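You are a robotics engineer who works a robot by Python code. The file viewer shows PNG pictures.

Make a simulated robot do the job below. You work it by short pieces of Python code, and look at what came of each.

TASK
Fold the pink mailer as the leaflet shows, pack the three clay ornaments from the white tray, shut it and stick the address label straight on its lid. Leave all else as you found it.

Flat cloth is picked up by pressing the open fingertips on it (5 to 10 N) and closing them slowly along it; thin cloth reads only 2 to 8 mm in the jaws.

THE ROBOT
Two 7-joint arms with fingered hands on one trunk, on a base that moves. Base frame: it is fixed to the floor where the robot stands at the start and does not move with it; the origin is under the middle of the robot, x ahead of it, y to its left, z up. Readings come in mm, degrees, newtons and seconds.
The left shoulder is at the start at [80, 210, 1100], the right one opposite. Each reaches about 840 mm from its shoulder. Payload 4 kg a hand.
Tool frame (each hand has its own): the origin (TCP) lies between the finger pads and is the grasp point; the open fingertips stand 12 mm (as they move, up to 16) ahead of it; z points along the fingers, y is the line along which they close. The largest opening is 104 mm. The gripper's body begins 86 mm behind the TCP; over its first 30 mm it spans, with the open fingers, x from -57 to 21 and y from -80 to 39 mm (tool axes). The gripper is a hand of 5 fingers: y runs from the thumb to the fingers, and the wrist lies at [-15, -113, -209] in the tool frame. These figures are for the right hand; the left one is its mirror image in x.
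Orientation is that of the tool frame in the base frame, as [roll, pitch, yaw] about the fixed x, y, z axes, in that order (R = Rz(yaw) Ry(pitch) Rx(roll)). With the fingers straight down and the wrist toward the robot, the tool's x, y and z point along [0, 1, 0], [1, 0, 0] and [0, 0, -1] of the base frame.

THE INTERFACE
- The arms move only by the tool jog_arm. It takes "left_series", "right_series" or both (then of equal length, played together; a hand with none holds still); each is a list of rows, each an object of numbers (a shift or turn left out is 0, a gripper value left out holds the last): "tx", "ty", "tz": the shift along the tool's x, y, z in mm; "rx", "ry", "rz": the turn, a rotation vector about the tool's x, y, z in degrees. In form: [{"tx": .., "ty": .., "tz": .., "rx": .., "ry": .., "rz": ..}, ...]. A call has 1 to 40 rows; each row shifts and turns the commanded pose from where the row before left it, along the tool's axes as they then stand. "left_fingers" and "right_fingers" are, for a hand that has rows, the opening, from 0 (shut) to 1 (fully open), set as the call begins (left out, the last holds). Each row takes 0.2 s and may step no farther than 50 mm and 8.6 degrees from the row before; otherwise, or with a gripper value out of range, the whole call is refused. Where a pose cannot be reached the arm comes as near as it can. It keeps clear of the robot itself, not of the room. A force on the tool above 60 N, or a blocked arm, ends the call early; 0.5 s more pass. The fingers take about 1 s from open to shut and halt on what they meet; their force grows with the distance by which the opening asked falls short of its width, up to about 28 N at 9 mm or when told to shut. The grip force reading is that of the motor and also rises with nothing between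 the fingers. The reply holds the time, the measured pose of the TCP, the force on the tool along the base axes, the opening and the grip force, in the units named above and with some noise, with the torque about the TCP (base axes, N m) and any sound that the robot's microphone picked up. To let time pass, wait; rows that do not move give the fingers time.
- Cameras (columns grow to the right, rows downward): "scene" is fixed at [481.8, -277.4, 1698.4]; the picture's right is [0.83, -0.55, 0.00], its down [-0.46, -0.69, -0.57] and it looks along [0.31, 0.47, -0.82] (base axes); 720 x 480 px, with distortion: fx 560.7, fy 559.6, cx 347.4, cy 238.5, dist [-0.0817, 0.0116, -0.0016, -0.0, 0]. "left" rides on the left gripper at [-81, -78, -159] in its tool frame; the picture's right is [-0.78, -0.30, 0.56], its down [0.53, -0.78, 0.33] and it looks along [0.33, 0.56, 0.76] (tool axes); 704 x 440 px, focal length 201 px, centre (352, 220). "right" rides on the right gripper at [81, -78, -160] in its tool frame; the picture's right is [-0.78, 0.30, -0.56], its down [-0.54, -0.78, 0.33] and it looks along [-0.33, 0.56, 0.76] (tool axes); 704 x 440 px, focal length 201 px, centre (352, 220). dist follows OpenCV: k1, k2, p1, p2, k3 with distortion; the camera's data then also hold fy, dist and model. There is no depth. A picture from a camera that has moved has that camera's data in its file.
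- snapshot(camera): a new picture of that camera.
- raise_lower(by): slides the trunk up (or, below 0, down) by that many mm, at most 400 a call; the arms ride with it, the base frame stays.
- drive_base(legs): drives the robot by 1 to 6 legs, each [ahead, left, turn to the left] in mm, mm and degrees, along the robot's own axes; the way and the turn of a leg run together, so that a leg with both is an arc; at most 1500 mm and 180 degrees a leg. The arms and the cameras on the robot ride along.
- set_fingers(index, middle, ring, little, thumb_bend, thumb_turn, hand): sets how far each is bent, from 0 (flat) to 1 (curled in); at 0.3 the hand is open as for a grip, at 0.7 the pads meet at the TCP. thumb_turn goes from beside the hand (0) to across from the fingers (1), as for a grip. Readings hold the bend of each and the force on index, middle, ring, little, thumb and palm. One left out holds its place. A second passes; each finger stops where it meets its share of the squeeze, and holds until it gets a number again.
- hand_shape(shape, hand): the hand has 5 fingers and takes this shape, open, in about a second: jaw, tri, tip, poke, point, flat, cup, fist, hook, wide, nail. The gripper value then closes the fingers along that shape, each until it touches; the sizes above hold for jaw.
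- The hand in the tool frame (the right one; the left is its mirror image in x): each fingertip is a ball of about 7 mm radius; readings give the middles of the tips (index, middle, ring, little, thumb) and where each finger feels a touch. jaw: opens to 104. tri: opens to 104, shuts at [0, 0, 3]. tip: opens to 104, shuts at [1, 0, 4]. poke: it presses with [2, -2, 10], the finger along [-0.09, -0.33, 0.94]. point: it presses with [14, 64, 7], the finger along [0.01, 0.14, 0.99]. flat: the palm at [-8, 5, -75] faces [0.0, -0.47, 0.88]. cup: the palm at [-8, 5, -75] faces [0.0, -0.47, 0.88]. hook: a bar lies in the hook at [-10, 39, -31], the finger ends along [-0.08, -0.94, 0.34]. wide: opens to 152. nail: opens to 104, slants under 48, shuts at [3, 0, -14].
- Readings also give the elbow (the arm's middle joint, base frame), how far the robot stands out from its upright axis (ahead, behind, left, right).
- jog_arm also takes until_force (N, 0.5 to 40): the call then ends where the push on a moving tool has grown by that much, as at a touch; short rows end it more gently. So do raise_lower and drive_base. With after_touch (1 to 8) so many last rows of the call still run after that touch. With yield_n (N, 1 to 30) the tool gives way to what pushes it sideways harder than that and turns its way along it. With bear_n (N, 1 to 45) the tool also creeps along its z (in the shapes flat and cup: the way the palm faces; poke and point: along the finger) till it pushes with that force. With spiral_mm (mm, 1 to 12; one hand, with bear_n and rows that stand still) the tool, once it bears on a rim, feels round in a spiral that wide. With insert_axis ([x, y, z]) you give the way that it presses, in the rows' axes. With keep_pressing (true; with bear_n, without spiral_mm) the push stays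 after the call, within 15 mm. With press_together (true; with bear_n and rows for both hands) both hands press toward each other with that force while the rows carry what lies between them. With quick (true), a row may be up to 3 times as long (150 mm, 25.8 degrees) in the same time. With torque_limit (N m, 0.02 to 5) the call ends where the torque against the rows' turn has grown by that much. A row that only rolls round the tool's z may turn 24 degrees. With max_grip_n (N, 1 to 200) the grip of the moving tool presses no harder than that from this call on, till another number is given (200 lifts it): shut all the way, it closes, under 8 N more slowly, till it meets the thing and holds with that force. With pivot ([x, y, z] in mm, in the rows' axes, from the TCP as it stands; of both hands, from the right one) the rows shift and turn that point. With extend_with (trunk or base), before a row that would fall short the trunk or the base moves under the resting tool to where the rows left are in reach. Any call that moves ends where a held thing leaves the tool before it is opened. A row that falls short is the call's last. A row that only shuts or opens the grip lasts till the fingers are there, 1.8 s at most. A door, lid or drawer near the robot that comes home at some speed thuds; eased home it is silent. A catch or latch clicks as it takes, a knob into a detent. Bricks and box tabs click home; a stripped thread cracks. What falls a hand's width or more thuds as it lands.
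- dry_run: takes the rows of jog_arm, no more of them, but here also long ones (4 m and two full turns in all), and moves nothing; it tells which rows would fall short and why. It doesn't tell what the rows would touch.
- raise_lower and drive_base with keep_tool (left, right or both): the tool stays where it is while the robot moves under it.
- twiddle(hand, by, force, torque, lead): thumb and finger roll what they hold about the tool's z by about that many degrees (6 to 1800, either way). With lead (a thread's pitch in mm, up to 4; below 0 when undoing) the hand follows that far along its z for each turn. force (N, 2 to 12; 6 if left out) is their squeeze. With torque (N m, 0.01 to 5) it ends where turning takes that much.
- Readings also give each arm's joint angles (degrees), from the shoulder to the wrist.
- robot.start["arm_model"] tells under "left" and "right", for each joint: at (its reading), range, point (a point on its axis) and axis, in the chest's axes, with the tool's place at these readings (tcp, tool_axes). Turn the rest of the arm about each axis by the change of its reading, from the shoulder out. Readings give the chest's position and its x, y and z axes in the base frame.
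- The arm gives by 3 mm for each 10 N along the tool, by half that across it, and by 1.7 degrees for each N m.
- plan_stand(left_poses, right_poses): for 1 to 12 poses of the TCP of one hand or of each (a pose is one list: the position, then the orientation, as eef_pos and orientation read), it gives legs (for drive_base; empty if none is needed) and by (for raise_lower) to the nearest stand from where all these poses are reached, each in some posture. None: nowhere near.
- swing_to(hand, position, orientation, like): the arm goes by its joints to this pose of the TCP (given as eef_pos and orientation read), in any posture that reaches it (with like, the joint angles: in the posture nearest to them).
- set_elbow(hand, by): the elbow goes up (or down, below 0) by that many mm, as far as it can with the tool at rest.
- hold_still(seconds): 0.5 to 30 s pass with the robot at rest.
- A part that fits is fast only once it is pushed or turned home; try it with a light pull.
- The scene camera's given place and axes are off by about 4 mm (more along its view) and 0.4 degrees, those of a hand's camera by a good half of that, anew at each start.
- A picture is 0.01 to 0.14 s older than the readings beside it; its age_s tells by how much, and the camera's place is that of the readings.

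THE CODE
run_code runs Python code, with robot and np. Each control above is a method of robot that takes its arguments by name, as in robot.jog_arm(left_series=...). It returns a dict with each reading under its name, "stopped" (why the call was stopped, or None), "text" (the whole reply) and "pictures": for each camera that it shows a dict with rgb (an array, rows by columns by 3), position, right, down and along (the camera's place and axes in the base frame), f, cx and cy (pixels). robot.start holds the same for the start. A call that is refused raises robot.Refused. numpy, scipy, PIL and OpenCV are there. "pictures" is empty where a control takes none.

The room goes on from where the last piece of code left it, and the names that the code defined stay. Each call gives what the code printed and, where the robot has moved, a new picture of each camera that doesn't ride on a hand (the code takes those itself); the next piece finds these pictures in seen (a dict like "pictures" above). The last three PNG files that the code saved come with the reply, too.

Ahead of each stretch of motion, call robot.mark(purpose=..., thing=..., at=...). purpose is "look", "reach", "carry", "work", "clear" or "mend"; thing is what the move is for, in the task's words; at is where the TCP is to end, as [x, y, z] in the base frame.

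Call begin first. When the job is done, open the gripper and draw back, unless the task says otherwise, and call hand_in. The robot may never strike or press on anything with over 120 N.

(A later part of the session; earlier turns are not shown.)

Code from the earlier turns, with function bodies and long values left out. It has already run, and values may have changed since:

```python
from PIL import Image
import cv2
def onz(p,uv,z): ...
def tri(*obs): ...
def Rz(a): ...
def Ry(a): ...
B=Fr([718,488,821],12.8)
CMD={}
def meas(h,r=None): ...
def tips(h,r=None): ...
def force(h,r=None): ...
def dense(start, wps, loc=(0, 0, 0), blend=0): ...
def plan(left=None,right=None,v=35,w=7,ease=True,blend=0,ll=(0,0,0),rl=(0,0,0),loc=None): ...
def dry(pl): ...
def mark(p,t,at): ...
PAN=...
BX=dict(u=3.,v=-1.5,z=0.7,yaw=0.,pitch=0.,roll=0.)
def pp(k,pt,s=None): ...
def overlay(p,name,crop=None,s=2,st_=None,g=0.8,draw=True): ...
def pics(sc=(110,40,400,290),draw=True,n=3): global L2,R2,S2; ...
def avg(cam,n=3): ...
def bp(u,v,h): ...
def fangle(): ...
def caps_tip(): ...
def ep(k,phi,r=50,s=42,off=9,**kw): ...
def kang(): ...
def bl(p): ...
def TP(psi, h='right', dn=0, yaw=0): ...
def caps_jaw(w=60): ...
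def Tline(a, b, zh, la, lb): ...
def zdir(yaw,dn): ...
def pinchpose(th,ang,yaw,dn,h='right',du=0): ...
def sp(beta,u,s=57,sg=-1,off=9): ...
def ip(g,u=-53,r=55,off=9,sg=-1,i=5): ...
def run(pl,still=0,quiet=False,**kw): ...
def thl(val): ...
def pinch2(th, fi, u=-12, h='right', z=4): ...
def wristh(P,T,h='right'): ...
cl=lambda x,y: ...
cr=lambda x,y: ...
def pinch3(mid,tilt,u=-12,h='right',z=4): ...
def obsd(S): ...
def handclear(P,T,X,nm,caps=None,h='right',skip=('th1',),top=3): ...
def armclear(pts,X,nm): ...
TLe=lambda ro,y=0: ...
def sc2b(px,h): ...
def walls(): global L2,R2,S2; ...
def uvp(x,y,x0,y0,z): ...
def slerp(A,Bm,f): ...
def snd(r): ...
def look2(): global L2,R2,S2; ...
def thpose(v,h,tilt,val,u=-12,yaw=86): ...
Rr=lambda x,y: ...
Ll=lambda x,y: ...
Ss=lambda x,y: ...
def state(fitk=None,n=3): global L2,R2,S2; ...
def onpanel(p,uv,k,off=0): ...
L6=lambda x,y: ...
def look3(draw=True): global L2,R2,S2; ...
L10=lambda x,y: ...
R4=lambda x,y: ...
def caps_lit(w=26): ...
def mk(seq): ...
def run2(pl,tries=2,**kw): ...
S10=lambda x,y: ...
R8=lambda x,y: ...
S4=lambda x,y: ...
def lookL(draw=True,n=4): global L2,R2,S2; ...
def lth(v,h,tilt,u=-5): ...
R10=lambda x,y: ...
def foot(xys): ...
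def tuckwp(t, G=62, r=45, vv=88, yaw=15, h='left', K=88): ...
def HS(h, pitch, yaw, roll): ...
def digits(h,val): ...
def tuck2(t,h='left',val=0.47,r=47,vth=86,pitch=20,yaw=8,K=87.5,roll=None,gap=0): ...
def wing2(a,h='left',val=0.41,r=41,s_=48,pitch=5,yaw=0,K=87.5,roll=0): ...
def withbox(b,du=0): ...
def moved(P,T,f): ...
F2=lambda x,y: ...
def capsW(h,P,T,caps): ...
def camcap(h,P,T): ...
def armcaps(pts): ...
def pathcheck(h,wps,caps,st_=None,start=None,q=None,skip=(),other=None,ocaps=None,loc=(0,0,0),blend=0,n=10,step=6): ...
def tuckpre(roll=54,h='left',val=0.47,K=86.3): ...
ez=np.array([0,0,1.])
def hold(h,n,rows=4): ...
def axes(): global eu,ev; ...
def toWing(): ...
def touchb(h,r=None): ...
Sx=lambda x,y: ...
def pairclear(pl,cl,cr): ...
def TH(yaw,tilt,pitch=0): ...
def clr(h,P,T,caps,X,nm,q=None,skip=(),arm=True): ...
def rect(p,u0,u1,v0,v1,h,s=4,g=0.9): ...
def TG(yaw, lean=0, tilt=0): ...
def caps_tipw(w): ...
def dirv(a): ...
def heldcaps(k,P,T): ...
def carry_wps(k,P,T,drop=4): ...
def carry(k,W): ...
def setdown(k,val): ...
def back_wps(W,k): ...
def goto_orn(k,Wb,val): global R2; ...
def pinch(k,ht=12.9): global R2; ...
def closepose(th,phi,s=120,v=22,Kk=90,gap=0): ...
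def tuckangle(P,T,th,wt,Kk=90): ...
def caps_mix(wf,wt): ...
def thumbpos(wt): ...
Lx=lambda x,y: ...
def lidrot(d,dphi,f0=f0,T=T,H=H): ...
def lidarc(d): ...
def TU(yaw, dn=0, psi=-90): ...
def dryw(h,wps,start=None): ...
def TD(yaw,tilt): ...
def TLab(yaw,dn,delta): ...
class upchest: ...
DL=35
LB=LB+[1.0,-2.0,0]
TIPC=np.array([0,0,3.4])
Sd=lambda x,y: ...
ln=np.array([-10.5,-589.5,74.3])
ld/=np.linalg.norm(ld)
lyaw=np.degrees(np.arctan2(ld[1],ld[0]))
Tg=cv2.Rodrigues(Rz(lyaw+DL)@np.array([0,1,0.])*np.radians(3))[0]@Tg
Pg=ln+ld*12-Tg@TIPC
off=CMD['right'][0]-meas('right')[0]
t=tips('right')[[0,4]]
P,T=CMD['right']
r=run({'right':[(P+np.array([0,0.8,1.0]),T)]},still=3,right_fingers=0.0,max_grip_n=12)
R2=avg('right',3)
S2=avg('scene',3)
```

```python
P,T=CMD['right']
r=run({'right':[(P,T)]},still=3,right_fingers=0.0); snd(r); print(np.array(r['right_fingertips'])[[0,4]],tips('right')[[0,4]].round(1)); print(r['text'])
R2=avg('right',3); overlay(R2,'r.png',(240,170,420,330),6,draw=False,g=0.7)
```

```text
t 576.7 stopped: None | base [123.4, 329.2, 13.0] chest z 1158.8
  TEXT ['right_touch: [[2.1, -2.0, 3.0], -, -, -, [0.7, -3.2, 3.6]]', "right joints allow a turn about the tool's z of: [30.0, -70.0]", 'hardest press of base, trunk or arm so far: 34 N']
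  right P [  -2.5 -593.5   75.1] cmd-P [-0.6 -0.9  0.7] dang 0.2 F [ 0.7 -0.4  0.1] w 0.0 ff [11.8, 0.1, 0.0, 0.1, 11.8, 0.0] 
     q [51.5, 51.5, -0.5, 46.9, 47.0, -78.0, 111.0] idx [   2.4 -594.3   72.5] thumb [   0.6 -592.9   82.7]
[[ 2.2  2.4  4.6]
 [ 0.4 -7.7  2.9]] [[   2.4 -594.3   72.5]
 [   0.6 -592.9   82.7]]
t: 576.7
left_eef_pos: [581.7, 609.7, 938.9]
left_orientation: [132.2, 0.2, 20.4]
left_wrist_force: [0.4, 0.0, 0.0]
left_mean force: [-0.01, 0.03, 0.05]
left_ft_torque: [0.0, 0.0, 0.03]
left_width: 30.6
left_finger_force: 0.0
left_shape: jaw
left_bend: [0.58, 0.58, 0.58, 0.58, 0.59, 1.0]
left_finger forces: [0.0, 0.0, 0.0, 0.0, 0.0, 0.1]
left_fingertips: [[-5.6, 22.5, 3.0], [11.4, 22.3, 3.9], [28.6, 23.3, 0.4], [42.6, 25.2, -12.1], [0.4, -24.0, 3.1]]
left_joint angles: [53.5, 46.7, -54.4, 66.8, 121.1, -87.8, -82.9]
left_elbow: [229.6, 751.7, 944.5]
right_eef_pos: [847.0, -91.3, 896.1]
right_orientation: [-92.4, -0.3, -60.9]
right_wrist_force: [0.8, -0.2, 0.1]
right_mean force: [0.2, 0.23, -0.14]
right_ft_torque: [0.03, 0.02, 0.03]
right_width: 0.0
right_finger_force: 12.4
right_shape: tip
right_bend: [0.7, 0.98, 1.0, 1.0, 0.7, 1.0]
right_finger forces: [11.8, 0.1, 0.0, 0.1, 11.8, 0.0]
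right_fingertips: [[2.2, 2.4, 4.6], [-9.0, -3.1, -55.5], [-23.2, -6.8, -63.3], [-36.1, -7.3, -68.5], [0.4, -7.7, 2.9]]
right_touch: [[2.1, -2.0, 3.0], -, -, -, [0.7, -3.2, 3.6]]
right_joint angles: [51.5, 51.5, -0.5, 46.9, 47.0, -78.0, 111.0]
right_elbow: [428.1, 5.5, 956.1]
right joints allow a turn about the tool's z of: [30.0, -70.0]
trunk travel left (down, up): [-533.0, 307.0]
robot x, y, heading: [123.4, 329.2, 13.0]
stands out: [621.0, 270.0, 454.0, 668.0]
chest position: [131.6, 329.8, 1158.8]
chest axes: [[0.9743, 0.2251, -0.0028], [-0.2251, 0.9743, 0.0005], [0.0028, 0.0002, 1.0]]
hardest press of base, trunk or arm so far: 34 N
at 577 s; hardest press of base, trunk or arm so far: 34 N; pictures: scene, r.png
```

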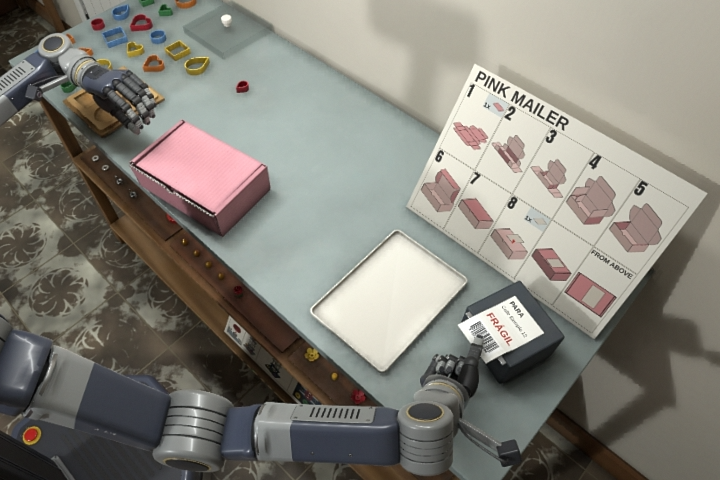

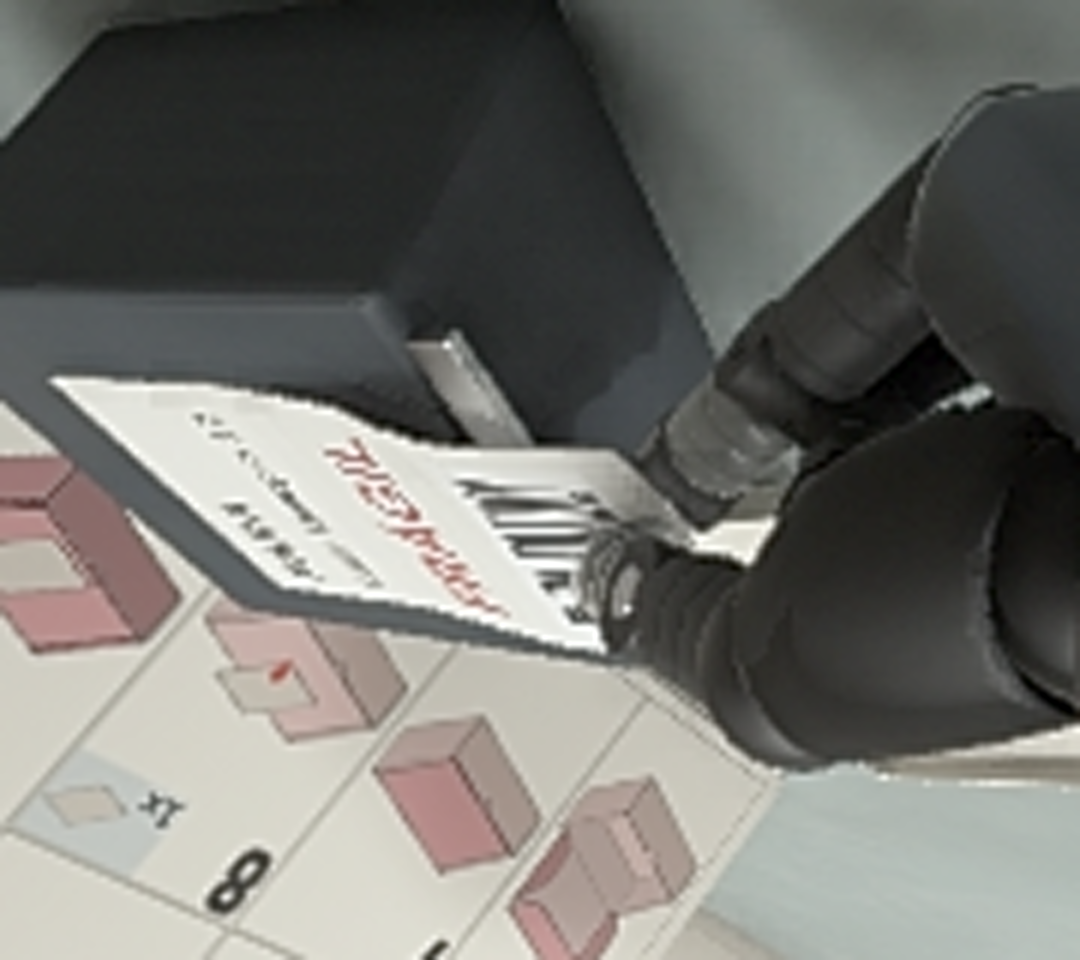

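```python
P,T=CMD['right']; GP=np.array([1.3,-2.6,3.7]); g0=P+T@GP; lv=np.cross(ez,ld); lv/=np.linalg.norm(lv)
def pit(a,T=T): return cv2.Rodrigues(lv*np.radians(a))[0]@T
W=[(g0+ez*12+ld*1.5,pit(5)),(g0+ez*28+ld*4.5,pit(10)),(g0+ez*45+ld*8,pit(14)),(g0+ez*58+ld*6,pit(14))]
mark('work','address label, peel it off',W[-1][0])
r=run(plan(right=W,v=5,w=3,loc=GP,blend=4,ease=False),until_force=4); snd(r); print(np.array(r['right_fingertips'])[[0,4]])
R2=avg('right',3); overlay(R2,'r.png',(220,150,420,330),6,draw=False,g=0.7); S2=avg('scene',3); overlay(S2,'s.png',(420,240,600,420),6,draw=False,g=1); L2=avg('left',3); overlay(L2,'l.png',(320,140,440,240),9,draw=False,g=0.8)
```

```text
t 579.5 stopped: None | base [123.4, 329.2, 13.0] chest z 1158.8
  TEXT ['right_touch: [[1.4, -2.2, 2.6], -, -, -, [0.7, -3.1, 3.0]]', "right joints allow a turn about the tool's z of: [20.0, -100.0]", 'hardest press of base, trunk or arm so far: 34 N']
  right P [   3.4 -596.2  135.1] cmd-P [-1.4 -0.  -0.2] dang 0.3 F [-0.8  0.3  0.2] w 0.0 ff [12.0, 0.0, 0.0, 0.1, 11.5, 0.1] 
     q [50.3, 66.2, -3.5, 39.3, 41.0, -90.9, 125.3] idx [   7.6 -596.8  131.4] thumb [   8.2 -596.2  141.8]
[[ 2.2  2.4  4.6]
 [ 0.4 -7.7  2.9]]
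at 579 s; hardest press of base, trunk or arm so far: 34 N; pictures: scene, r.png, s.png, l.png
```

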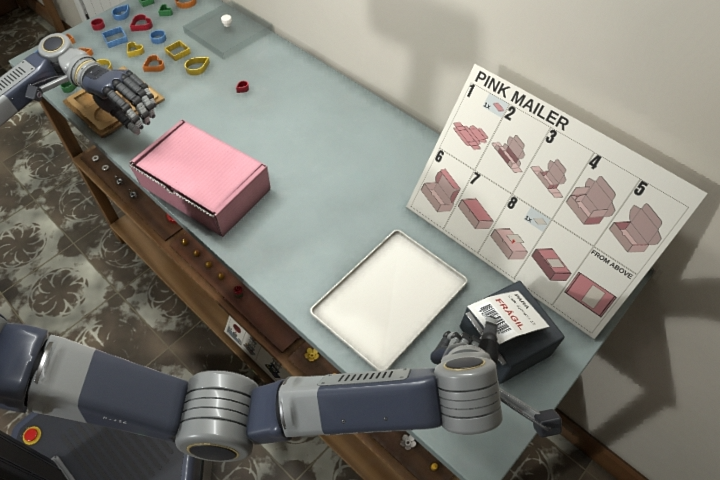

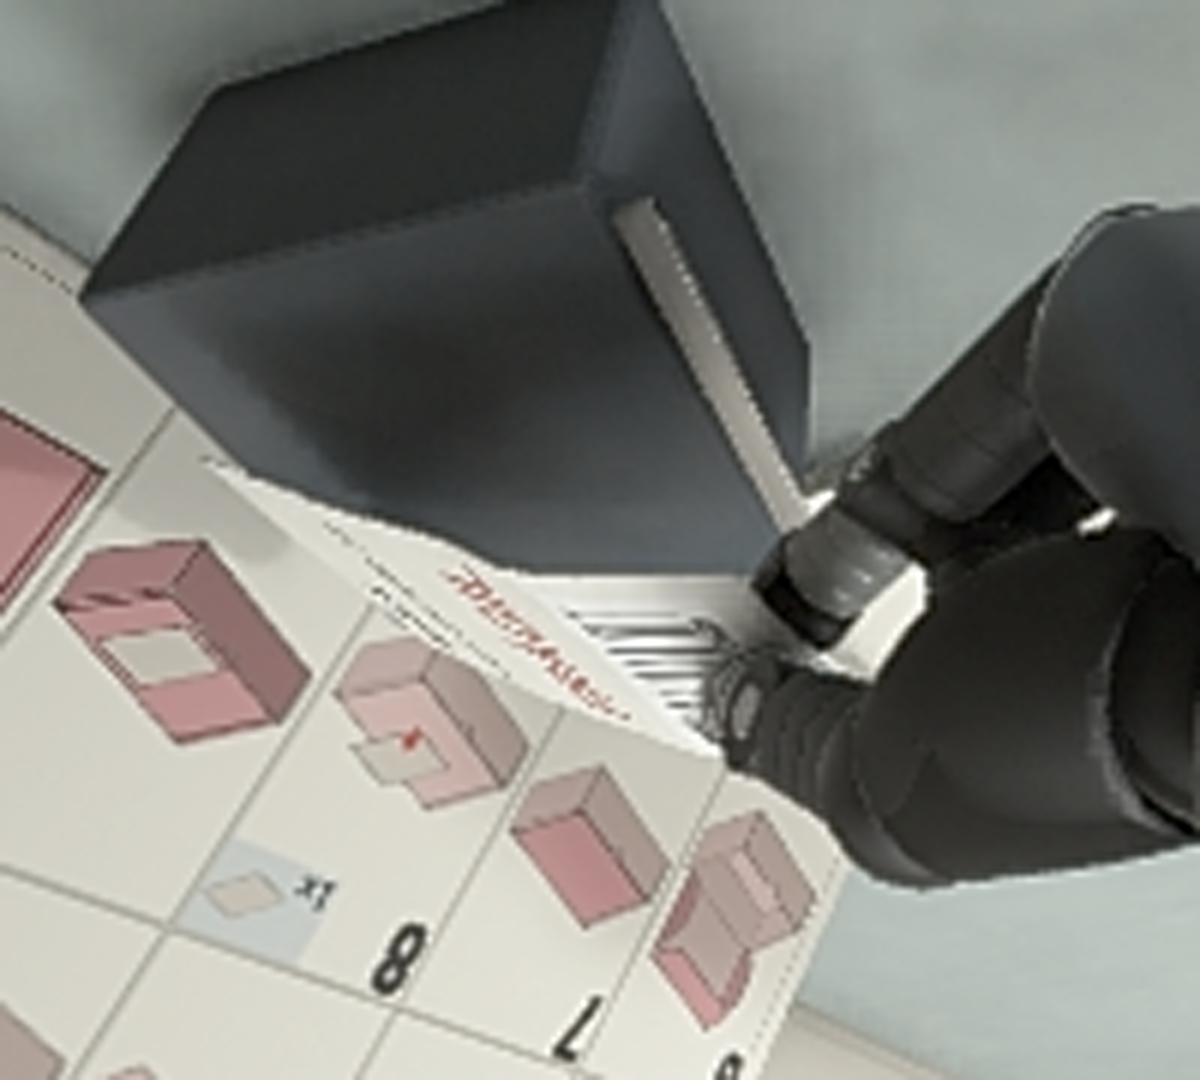

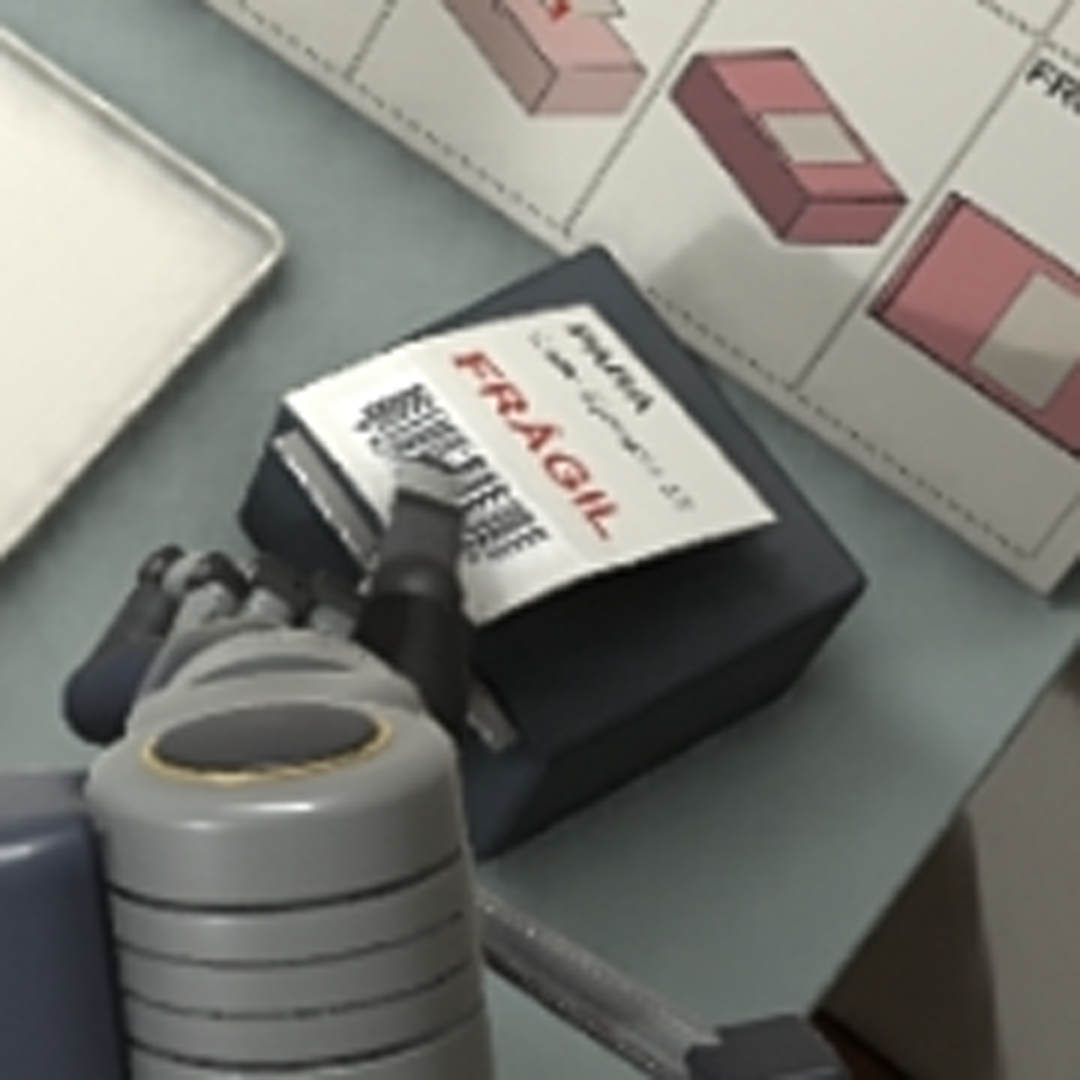

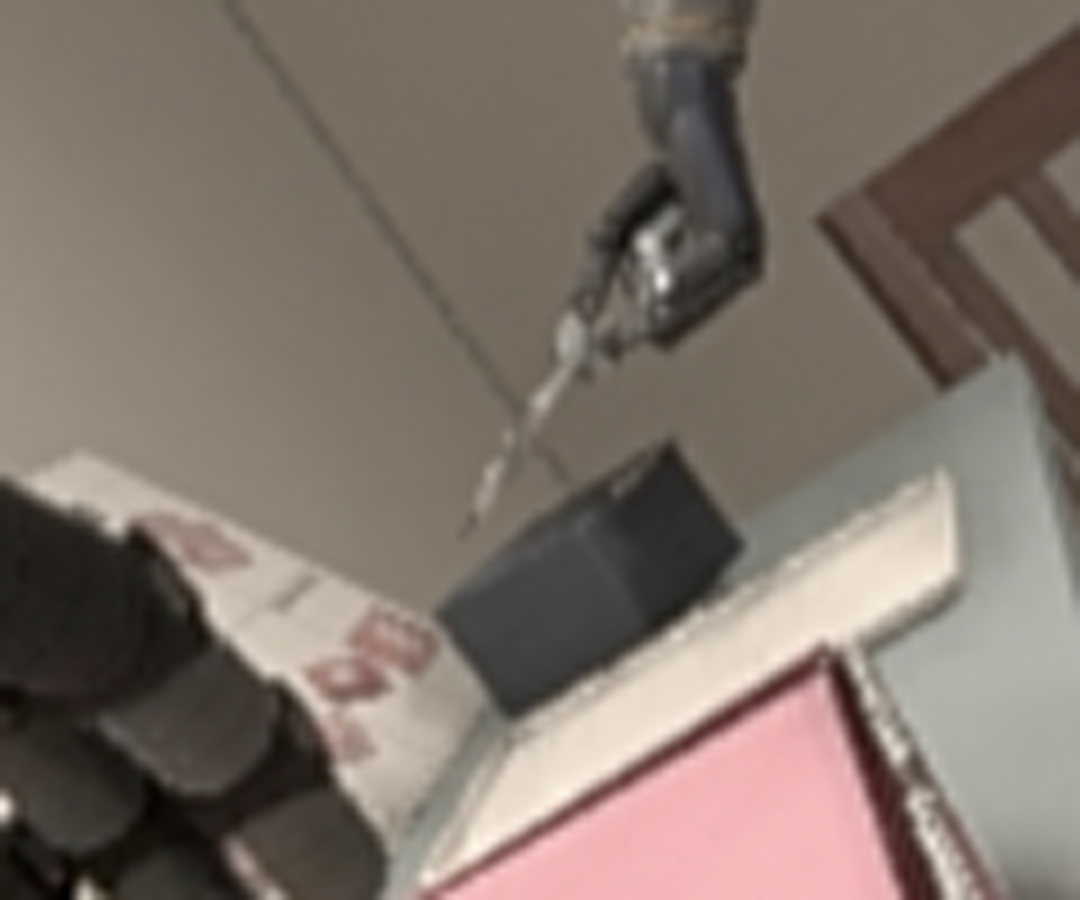

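```python
Rd=lambda x,y: uvp(x,y,220,150,6); Se=lambda x,y: uvp(x,y,420,240,6); Ld=lambda x,y: uvp(x,y,320,140,9)
Pm,Tm=meas('right'); gm=Pm+Tm@GP
def lab(X): d=X-gm; return np.array([d@np.r_[ld[:2],0],d@lv,d[2]]).round(1)
C={}
for n,ob in (('far right',[(R2,Rd(202,459)),(S2,Se(778,519))]),('near right',[(R2,Rd(748,574)),(S2,Se(478,628))]),('far left',[(R2,Rd(372,603)),(S2,Se(588,305))]),('far left L',[(L2,Ld(464,538)),(S2,Se(588,305))]),('kink right',[(R2,Rd(503,571)),(S2,Se(588,575))])):
    X_,res=tri(*ob); C[n]=B.l(X_); print(n,C[n].round(1),lab(C[n]),res)
for h in (125,130,135,140): print('near left',h,lab(B.l(onz(S2,Se(283,398),821+h))))
```

```text
far right [  82.6 -663.4  104.3] [ 92.4 -39.  -32.3] [np.float64(1.6), np.float64(1.6)]
near right [ -18.8 -628.8  147.8] [-14.7 -39.1  11.2] [np.float64(1.2), np.float64(1.2)]
far left [ 122.2 -593.6   80.8] [107.2  39.9 -55.8] [np.float64(5.3), np.float64(5.3)]
far left L [ 107.4 -592.1   96.4] [ 92.7  36.5 -40.2] [np.float64(0.3), np.float64(0.3)]
kink right [  16.4 -640.   140. ] [ 22.2 -38.4   3.4] [np.float64(0.0), np.float64(0.0)]
near left 125 [ -9.1  41.7 -11.6]
near left 130 [-11.4  39.9  -6.6]
near left 135 [-13.8  38.1  -1.6]
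near left 140 [-16.1  36.3   3.4]
at 579 s; hardest press of base, trunk or arm so far: 34 N; pictures: none, as the robot has not moved
```

```python
Hm=cv2.getPerspectiveTransform(np.float32([(897,260),(1083,386),(1005,486),(824,361)]),np.float32([(114,73),(-114,73),(-114,-73),(114,-73)]))
print('leaflet label (v,u)',cv2.perspectiveTransform(np.float32([[(964,325),(1030,369),(969,444),(908,404)]]),Hm).round(1))
S2=avg('scene',8); L2=avg('left',6)
a=rect(S2,-170,30,-120,160,71,5,g=1.3)
for k in ('lid','rL','rR'):
    for p in pp(k,np.array(PAN[k][3],float)): cv2.circle(a,(int((160-p[1])*5),int((30-p[0])*5)),4,(0,0,255),1)
Image.fromarray(a).save('a.png')
C['near left']=B.l(onz(S2,Se(283,398),821+135.5))
LT={k:Tm.T@(C[k]-Pm) for k in ('far right','far left L','near right','near left')}
def layT(chord_deg):
    fe=LT['far left L']-LT['far right']; ch=(LT['far left L']+LT['far right'])/2-GP
    e2=fe/np.linalg.norm(fe); e1=ch-e2*(ch@e2); e1/=np.linalg.norm(e1); A=np.array([e1,e2,np.cross(e1,e2)]).T
    return Rz(BX['yaw'])@Ry(chord_deg)@A.T
for c in (21,30):
    T_=layT(c); print(c,[ (Rz(-BX['yaw'])@T_@(v-GP)).round(1) for v in LT.values()],'z',(Rz(-BX['yaw'])@T_[:,2]).round(2))
```

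```text
leaflet label (v,u) [[[ 19.1  54.4]
  [-61.4  55.2]
  [-58.5 -56.4]
  [ 16.6 -58.4]]]
21 [array([ 92.7, -35. , -35.6]), array([ 92.7,  40.9, -35.6]), array([-14.6, -40.2,   7. ]), array([-14.2,  37.8,   2.8])] z [ 0.8  0.6 -0.2]
30 [array([ 86. , -35. , -49.7]), array([ 86. ,  40.9, -49.7]), array([-13.3, -40.2,   9.2]), array([-13.5,  37.8,   5. ])] z [ 0.8  0.6 -0.3]
at 579 s; hardest press of base, trunk or arm so far: 34 N; pictures: a.png
```

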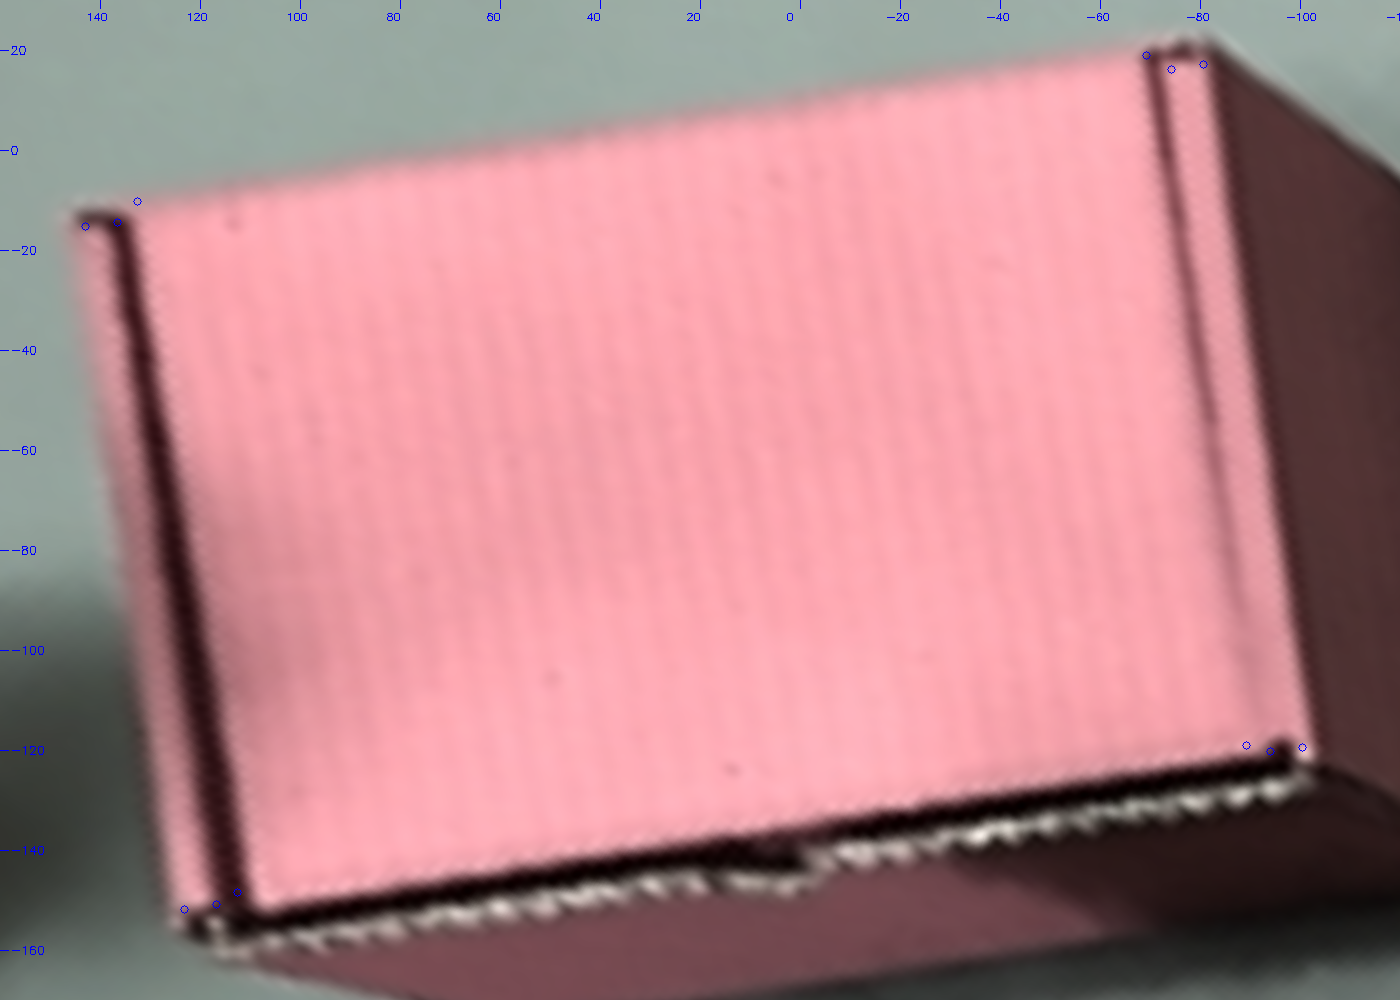

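```python
pics(sc=(0,0,720,480),draw=False)
overlay(S2,'s.png',None,2,g=1,draw=False)
print(meas('right'), meas('left'))
print(force('right'),force('left'))
```

```text
(array([   3.4, -596.2,  135.1]), array([[ 0.3, -0.3,  0.9],
       [-1. ,  0.1,  0.3],
       [-0.1, -1. , -0.2]])) (array([-106.1,  148.8,  117.9]), array([[ 1. ,  0.1,  0.1],
       [ 0.1, -0.7, -0.7],
       [-0. ,  0.7, -0.7]]))
[-0.8  0.3  0.2] [ 0.  -0.3 -0.4]
at 579 s; hardest press of base, trunk or arm so far: 34 N; pictures: l.png, r.png, s.png
```

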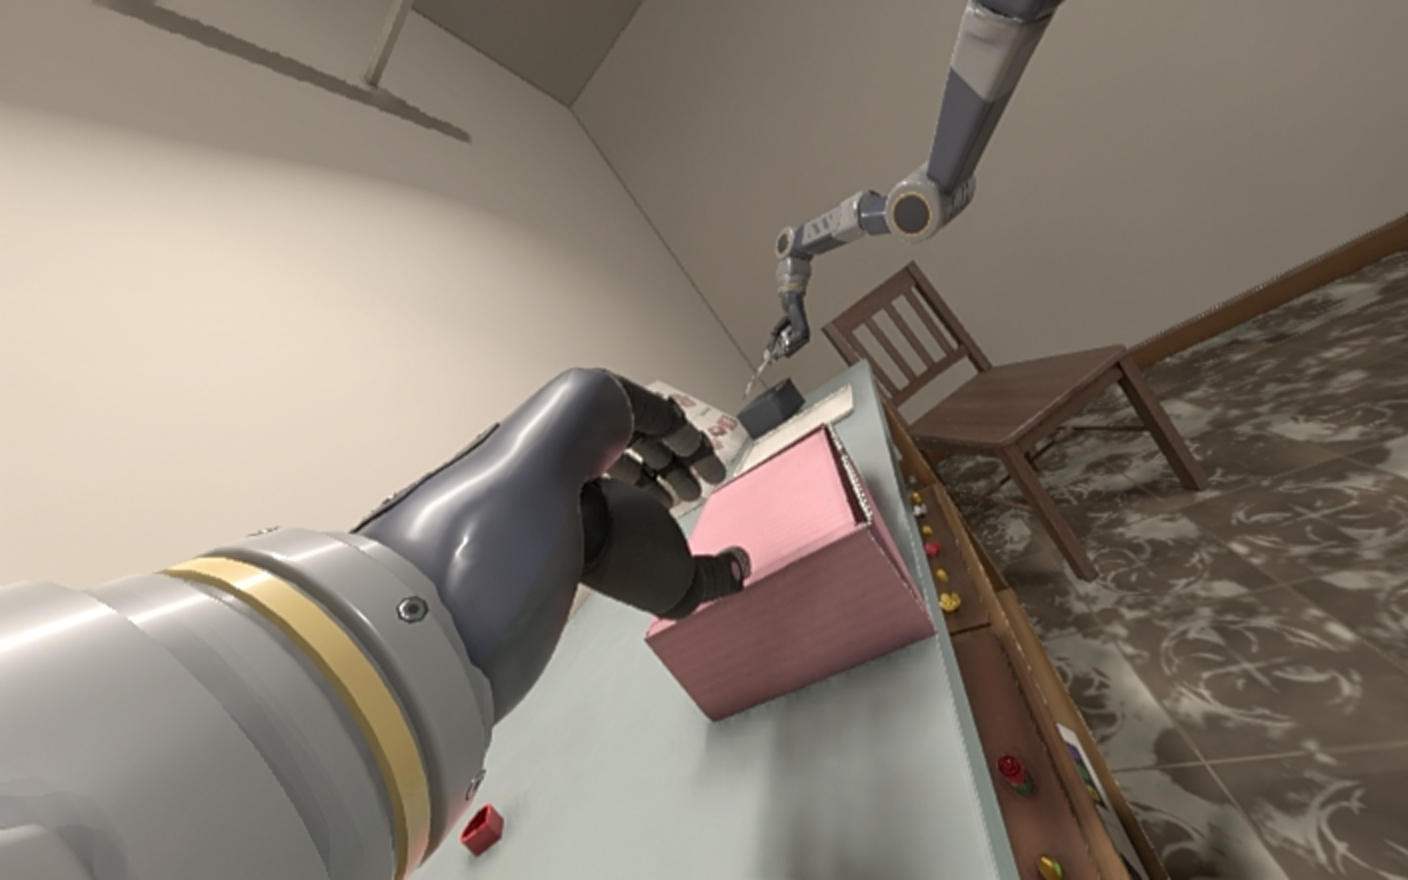

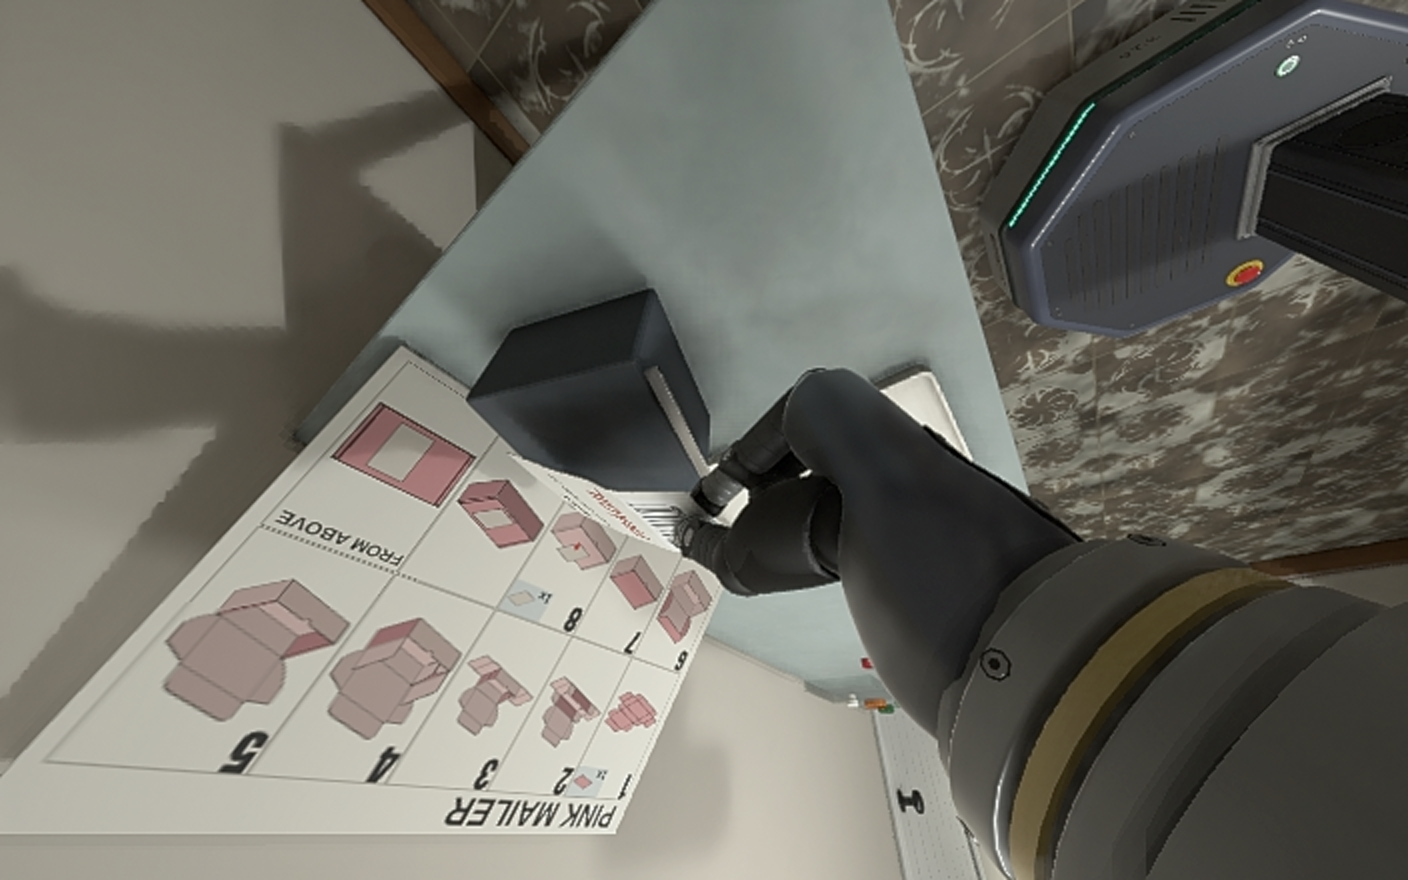

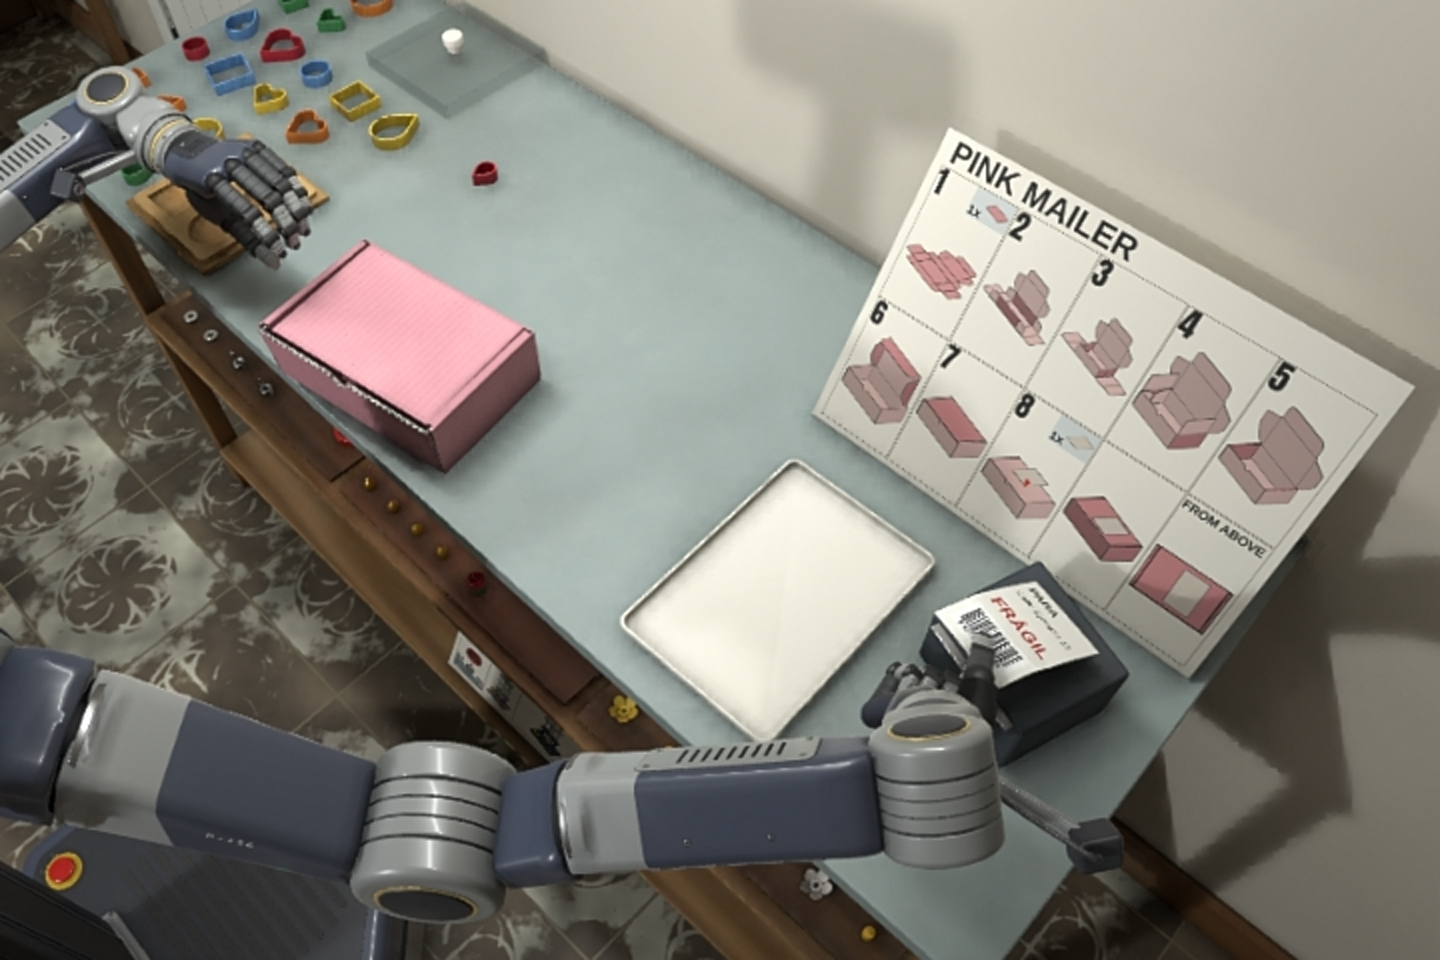

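```python
np.set_printoptions(precision=2,suppress=True)
T30=layT(30); T25=layT(25)
P0,T0=CMD['right']
for k,x in LT.items(): print(k, (P0+T0@x).round(1))
G0=P0+T0@GP; print('grip',G0)
Gt=bp(-29,-23,131)
wps=[(np.array([-30,-440,150.]),slerp(T0,T30,0.35)),(np.array([-85,-170,145.]),slerp(T0,T30,0.85)),(Gt,T30)]
D=dense(CMD['right'],wps,GP,40)
for P,T in D[::50]+[D[-1]]:
    C=np.array([P+T@x for x in LT.values()])
    print(P.round(0),'lowest',C[:,2].min().round(0),'far',C[0].round(0),C[1].round(0))
qq=pathcheck('right',wps,caps_tipw(8),loc=GP,blend=40,n=12)
pl=plan(right=wps,v=30,w=5,blend=40,loc=GP); print(len(pl['right'])); dry(pl)
print(T30, B.R.shape)
```

```text
far right [  81.5 -663.1  104.1]
far left L [ 105.9 -591.8   96. ]
near right [ -20.  -628.9  147.7]
near left [   5.4 -556.1  135.2]
grip [   6.5  -596.55  136.33]
[   2. -596.  135.] lowest 96.0 far [  81. -663.  104.] [ 106. -592.   96.]
[  -9. -548.  139.] lowest 99.0 far [  73. -611.  106.] [  94. -538.   99.]
[ -21. -500.  143.] lowest 102.0 far [  64. -558.  109.] [  81. -484.  102.]
[ -32. -452.  147.] lowest 104.0 far [  55. -505.  110.] [  68. -430.  104.]
[ -42. -403.  148.] lowest 104.0 far [  47. -452.  109.] [  56. -377.  104.]
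[ -52. -355.  147.] lowest 102.0 far [  38. -399.  107.] [  45. -324.  102.]
[ -62. -306.  146.] lowest 100.0 far [  29. -346.  104.] [  33. -270.  100.]
[ -72. -257.  146.] lowest 99.0 far [  20. -293.  102.] [  21. -217.   99.]
[ -82. -208.  145.] lowest 97.0 far [  11. -240.  100.] [   8. -164.   97.]
[ -89. -159.  143.] lowest 95.0 far [   5. -187.   96.] [  -1. -112.   95.]
[ -92. -110.  139.] lowest 91.0 far [   2. -135.   92.] [ -6. -60.  91.]
[-95. -61. 135.] lowest 86.0 far [ -0. -84.  87.] [-9. -8. 86.]
[-97. -11. 130.] lowest 82.0 far [ -2. -32.  82.] [-13.  43.  82.]
[-97.  -7. 130.] lowest 81.0 far [ -3. -28.  81.] [-14.  47.  81.]
[   2. -596.  135.] [ 50.  66.  -4.  39.  41. -91. 125.] e0 ix1-disp 50
[ -10. -544.  140.] [ 48.  59.  -4.  54.  42. -98. 131.] e0 ix1-disp 58
[ -22. -492.  144.] [  46.   54.   -5.   65.   43. -104.  136.] e0 ix1-disp 79
[ -34. -440.  148.] [  43.   50.   -5.   75.   44. -108.  140.] e0 ix3-tray 107
[ -55. -341.  147.] [  36.   42.   -7.   90.   46. -113.  150.] e0 ix3-tray 107
[ -63. -300.  146.] [  33.   39.   -8.   95.   46. -113.  154.] e0 ix3-tray 106
[ -67. -282.  146.] [  32.   39.   -8.   97.   46. -113.  156.] e0 ix3-tray 108
[ -84. -195.  144.] [  23.   35.  -12.  104.   46. -113.  165.] e0 ix1-oR 109
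[ -90. -148.  142.] [  18.   33.  -14.  105.   45. -110.  169.] e0 ix1-rR 72
[ -93. -100.  138.] [   8.   32.  -11.  106.   40. -109.  172.] e0 ix2-rR 47
[-95. -53. 134.] [  -8.   32.   -1.  104.   33. -108.  172.] e0 ix3-F 39
[-97.  -7. 130.] [ -21.   33.    7.  102.   26. -106.  172.] e0 ix3-F 35
21
every row is in reach
right fingertips at the last pose, as now bent (base frame): [[628.0, 462.0, 947.0], [591.0, 416.0, 973.0], [575.0, 419.0, 981.0], [565.0, 423.0, 988.0], [630.0, 463.0, 957.0]]
[[ 0.63 -0.42  0.66]
 [-0.72  0.01  0.7 ]
 [-0.3  -0.91 -0.29]] (3, 3)
at 579 s; hardest press of base, trunk or arm so far: 34 N; pictures: scene
```

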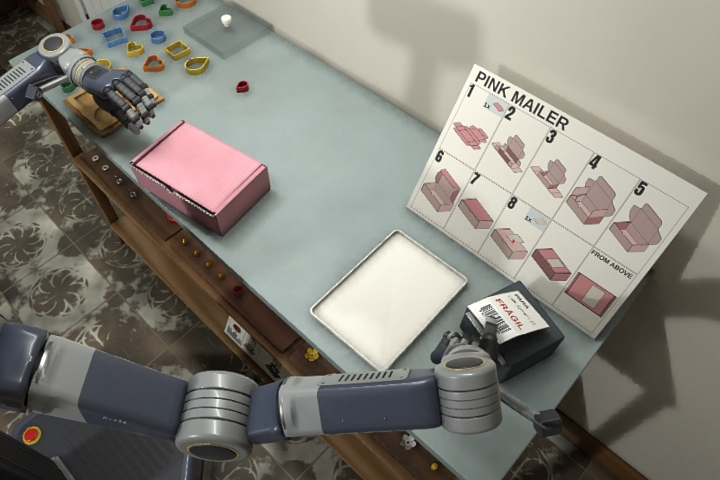

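```python
Gt=bp(-29,-23,135)
wps=[(np.array([-30,-440,150.]),slerp(T0,T30,0.35)),(np.array([-85,-170,147.]),slerp(T0,T30,0.85)),(Gt,T30)]
pl=plan(right=wps,v=26,w=5,blend=40,loc=GP); print(len(pl['right']))
mark('carry','address label',pl['right'][-1][0])
r=run(pl,still=2)
print(r['text'][:1500])
pics(sc=(110,100,300,260),draw=False)
overlay(S2,'s.png',(110,100,300,260),6,g=1,draw=False)
```

```text
25
t 585.9 stopped: None | base [123.4, 329.2, 13.0] chest z 1158.4
  TEXT ['right_touch: [[1.1, -2.0, 3.4], -, -, -, [-0.1, -1.9, 2.9]]', "right joints allow a turn about the tool's z of: [20.0, -150.0]", 'hardest press of base, trunk or arm so far: 34 N']
  right P [-96.21  -5.52 134.  ] cmd-P [-0.91 -1.78  0.11] dang 0.3 F [-0.75 -0.14  0.  ] w 0.0 ff [7.1, 0.0, 0.0, 0.0, 7.6, 0.0] 
     q [-19.6, 33.2, 5.7, 102.6, 26.6, -106.7, 172.9] idx [-92.91  -5.15 132.71] thumb [-94.02  -0.62 139.31]
t: 585.9
left_eef_pos: [581.8, 609.3, 938.1]
left_orientation: [132.1, 0.2, 20.5]
left_wrist_force: [0.2, -0.1, 0.3]
left_mean force: [0.15, 0.11, -0.16]
left_ft_torque: [0.02, 0.03, 0.0]
left_width: 30.6
left_finger_force: 0.0
left_shape: jaw
left_bend: [0.58, 0.58, 0.58, 0.58, 0.59, 1.0]
left_finger forces: [0.1, 0.0, 0.0, 0.0, 0.0, 0.0]
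left_fingertips: [[-5.6, 22.5, 3.0], [11.4, 22.3, 3.9], [28.6, 23.3, 0.4], [42.6, 25.2, -12.1], [0.4, -24.0, 3.1]]
left_joint angles: [53.5, 46.8, -54.4, 66.7, 121.2, -87.8, -82.9]
left_elbow: [228.4, 752.5, 944.9]
right_eef_pos: [625.4, 461.3, 955.0]
right_orientation: [-107.8, 17.2, -35.8]
right_wrist_force: [-0.7, -0.3, 0.0]
right_mean force: [-0.36, 0.15, -0.25]
right_ft_torque: [-0.01, 0.0, -0.02]
right_width: 0.0
right_finger_force: 5.8
right_shape: tip
right_bend: [0.71, 0.95, 0.98, 0.99, 0.7, 1.0]
right_finger forces: [7.1, 0.0, 0.0, 0.0, 7.6, 0.0]
right_fingertips: [[2.2, -0.2, 2.8], [-9.1, -4.3, -50.4], [-25.2, -7.0, -59.1], [-35.6, -7.8, -65.9], [-3.7, -5.7, 3.3]]
right_touch: [[1.1, -2.0, 3.4], -, -, -, [-0.1, -1.9, 2.9]]
right_joint angles: [-19.6, 33.2, 5.7, 102.6, 26.6, -106.7, 172.9]
right_elbow: [376.6, 224.6, 895.8]
right joints allow a turn about the tool's z of: [20.0, -150.0]
trunk travel left (down, up): [-533.0, 307.0]
robot x, y, heading: [123.4, 329.2, 13.0]
stands out: [562.0, 270.0, 455.0, 291.0]
chest position: [131.5, 329.5, 1158.4]
chest axes: [[0.9743, 0.225, -0.0026], [-0.225, 0.9744, -0.0009], [0.0023, 0.001
at 586 s; hardest press of base, trunk or arm so far: 34 N; pictures: scene, l.png, r.png, s.png
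```

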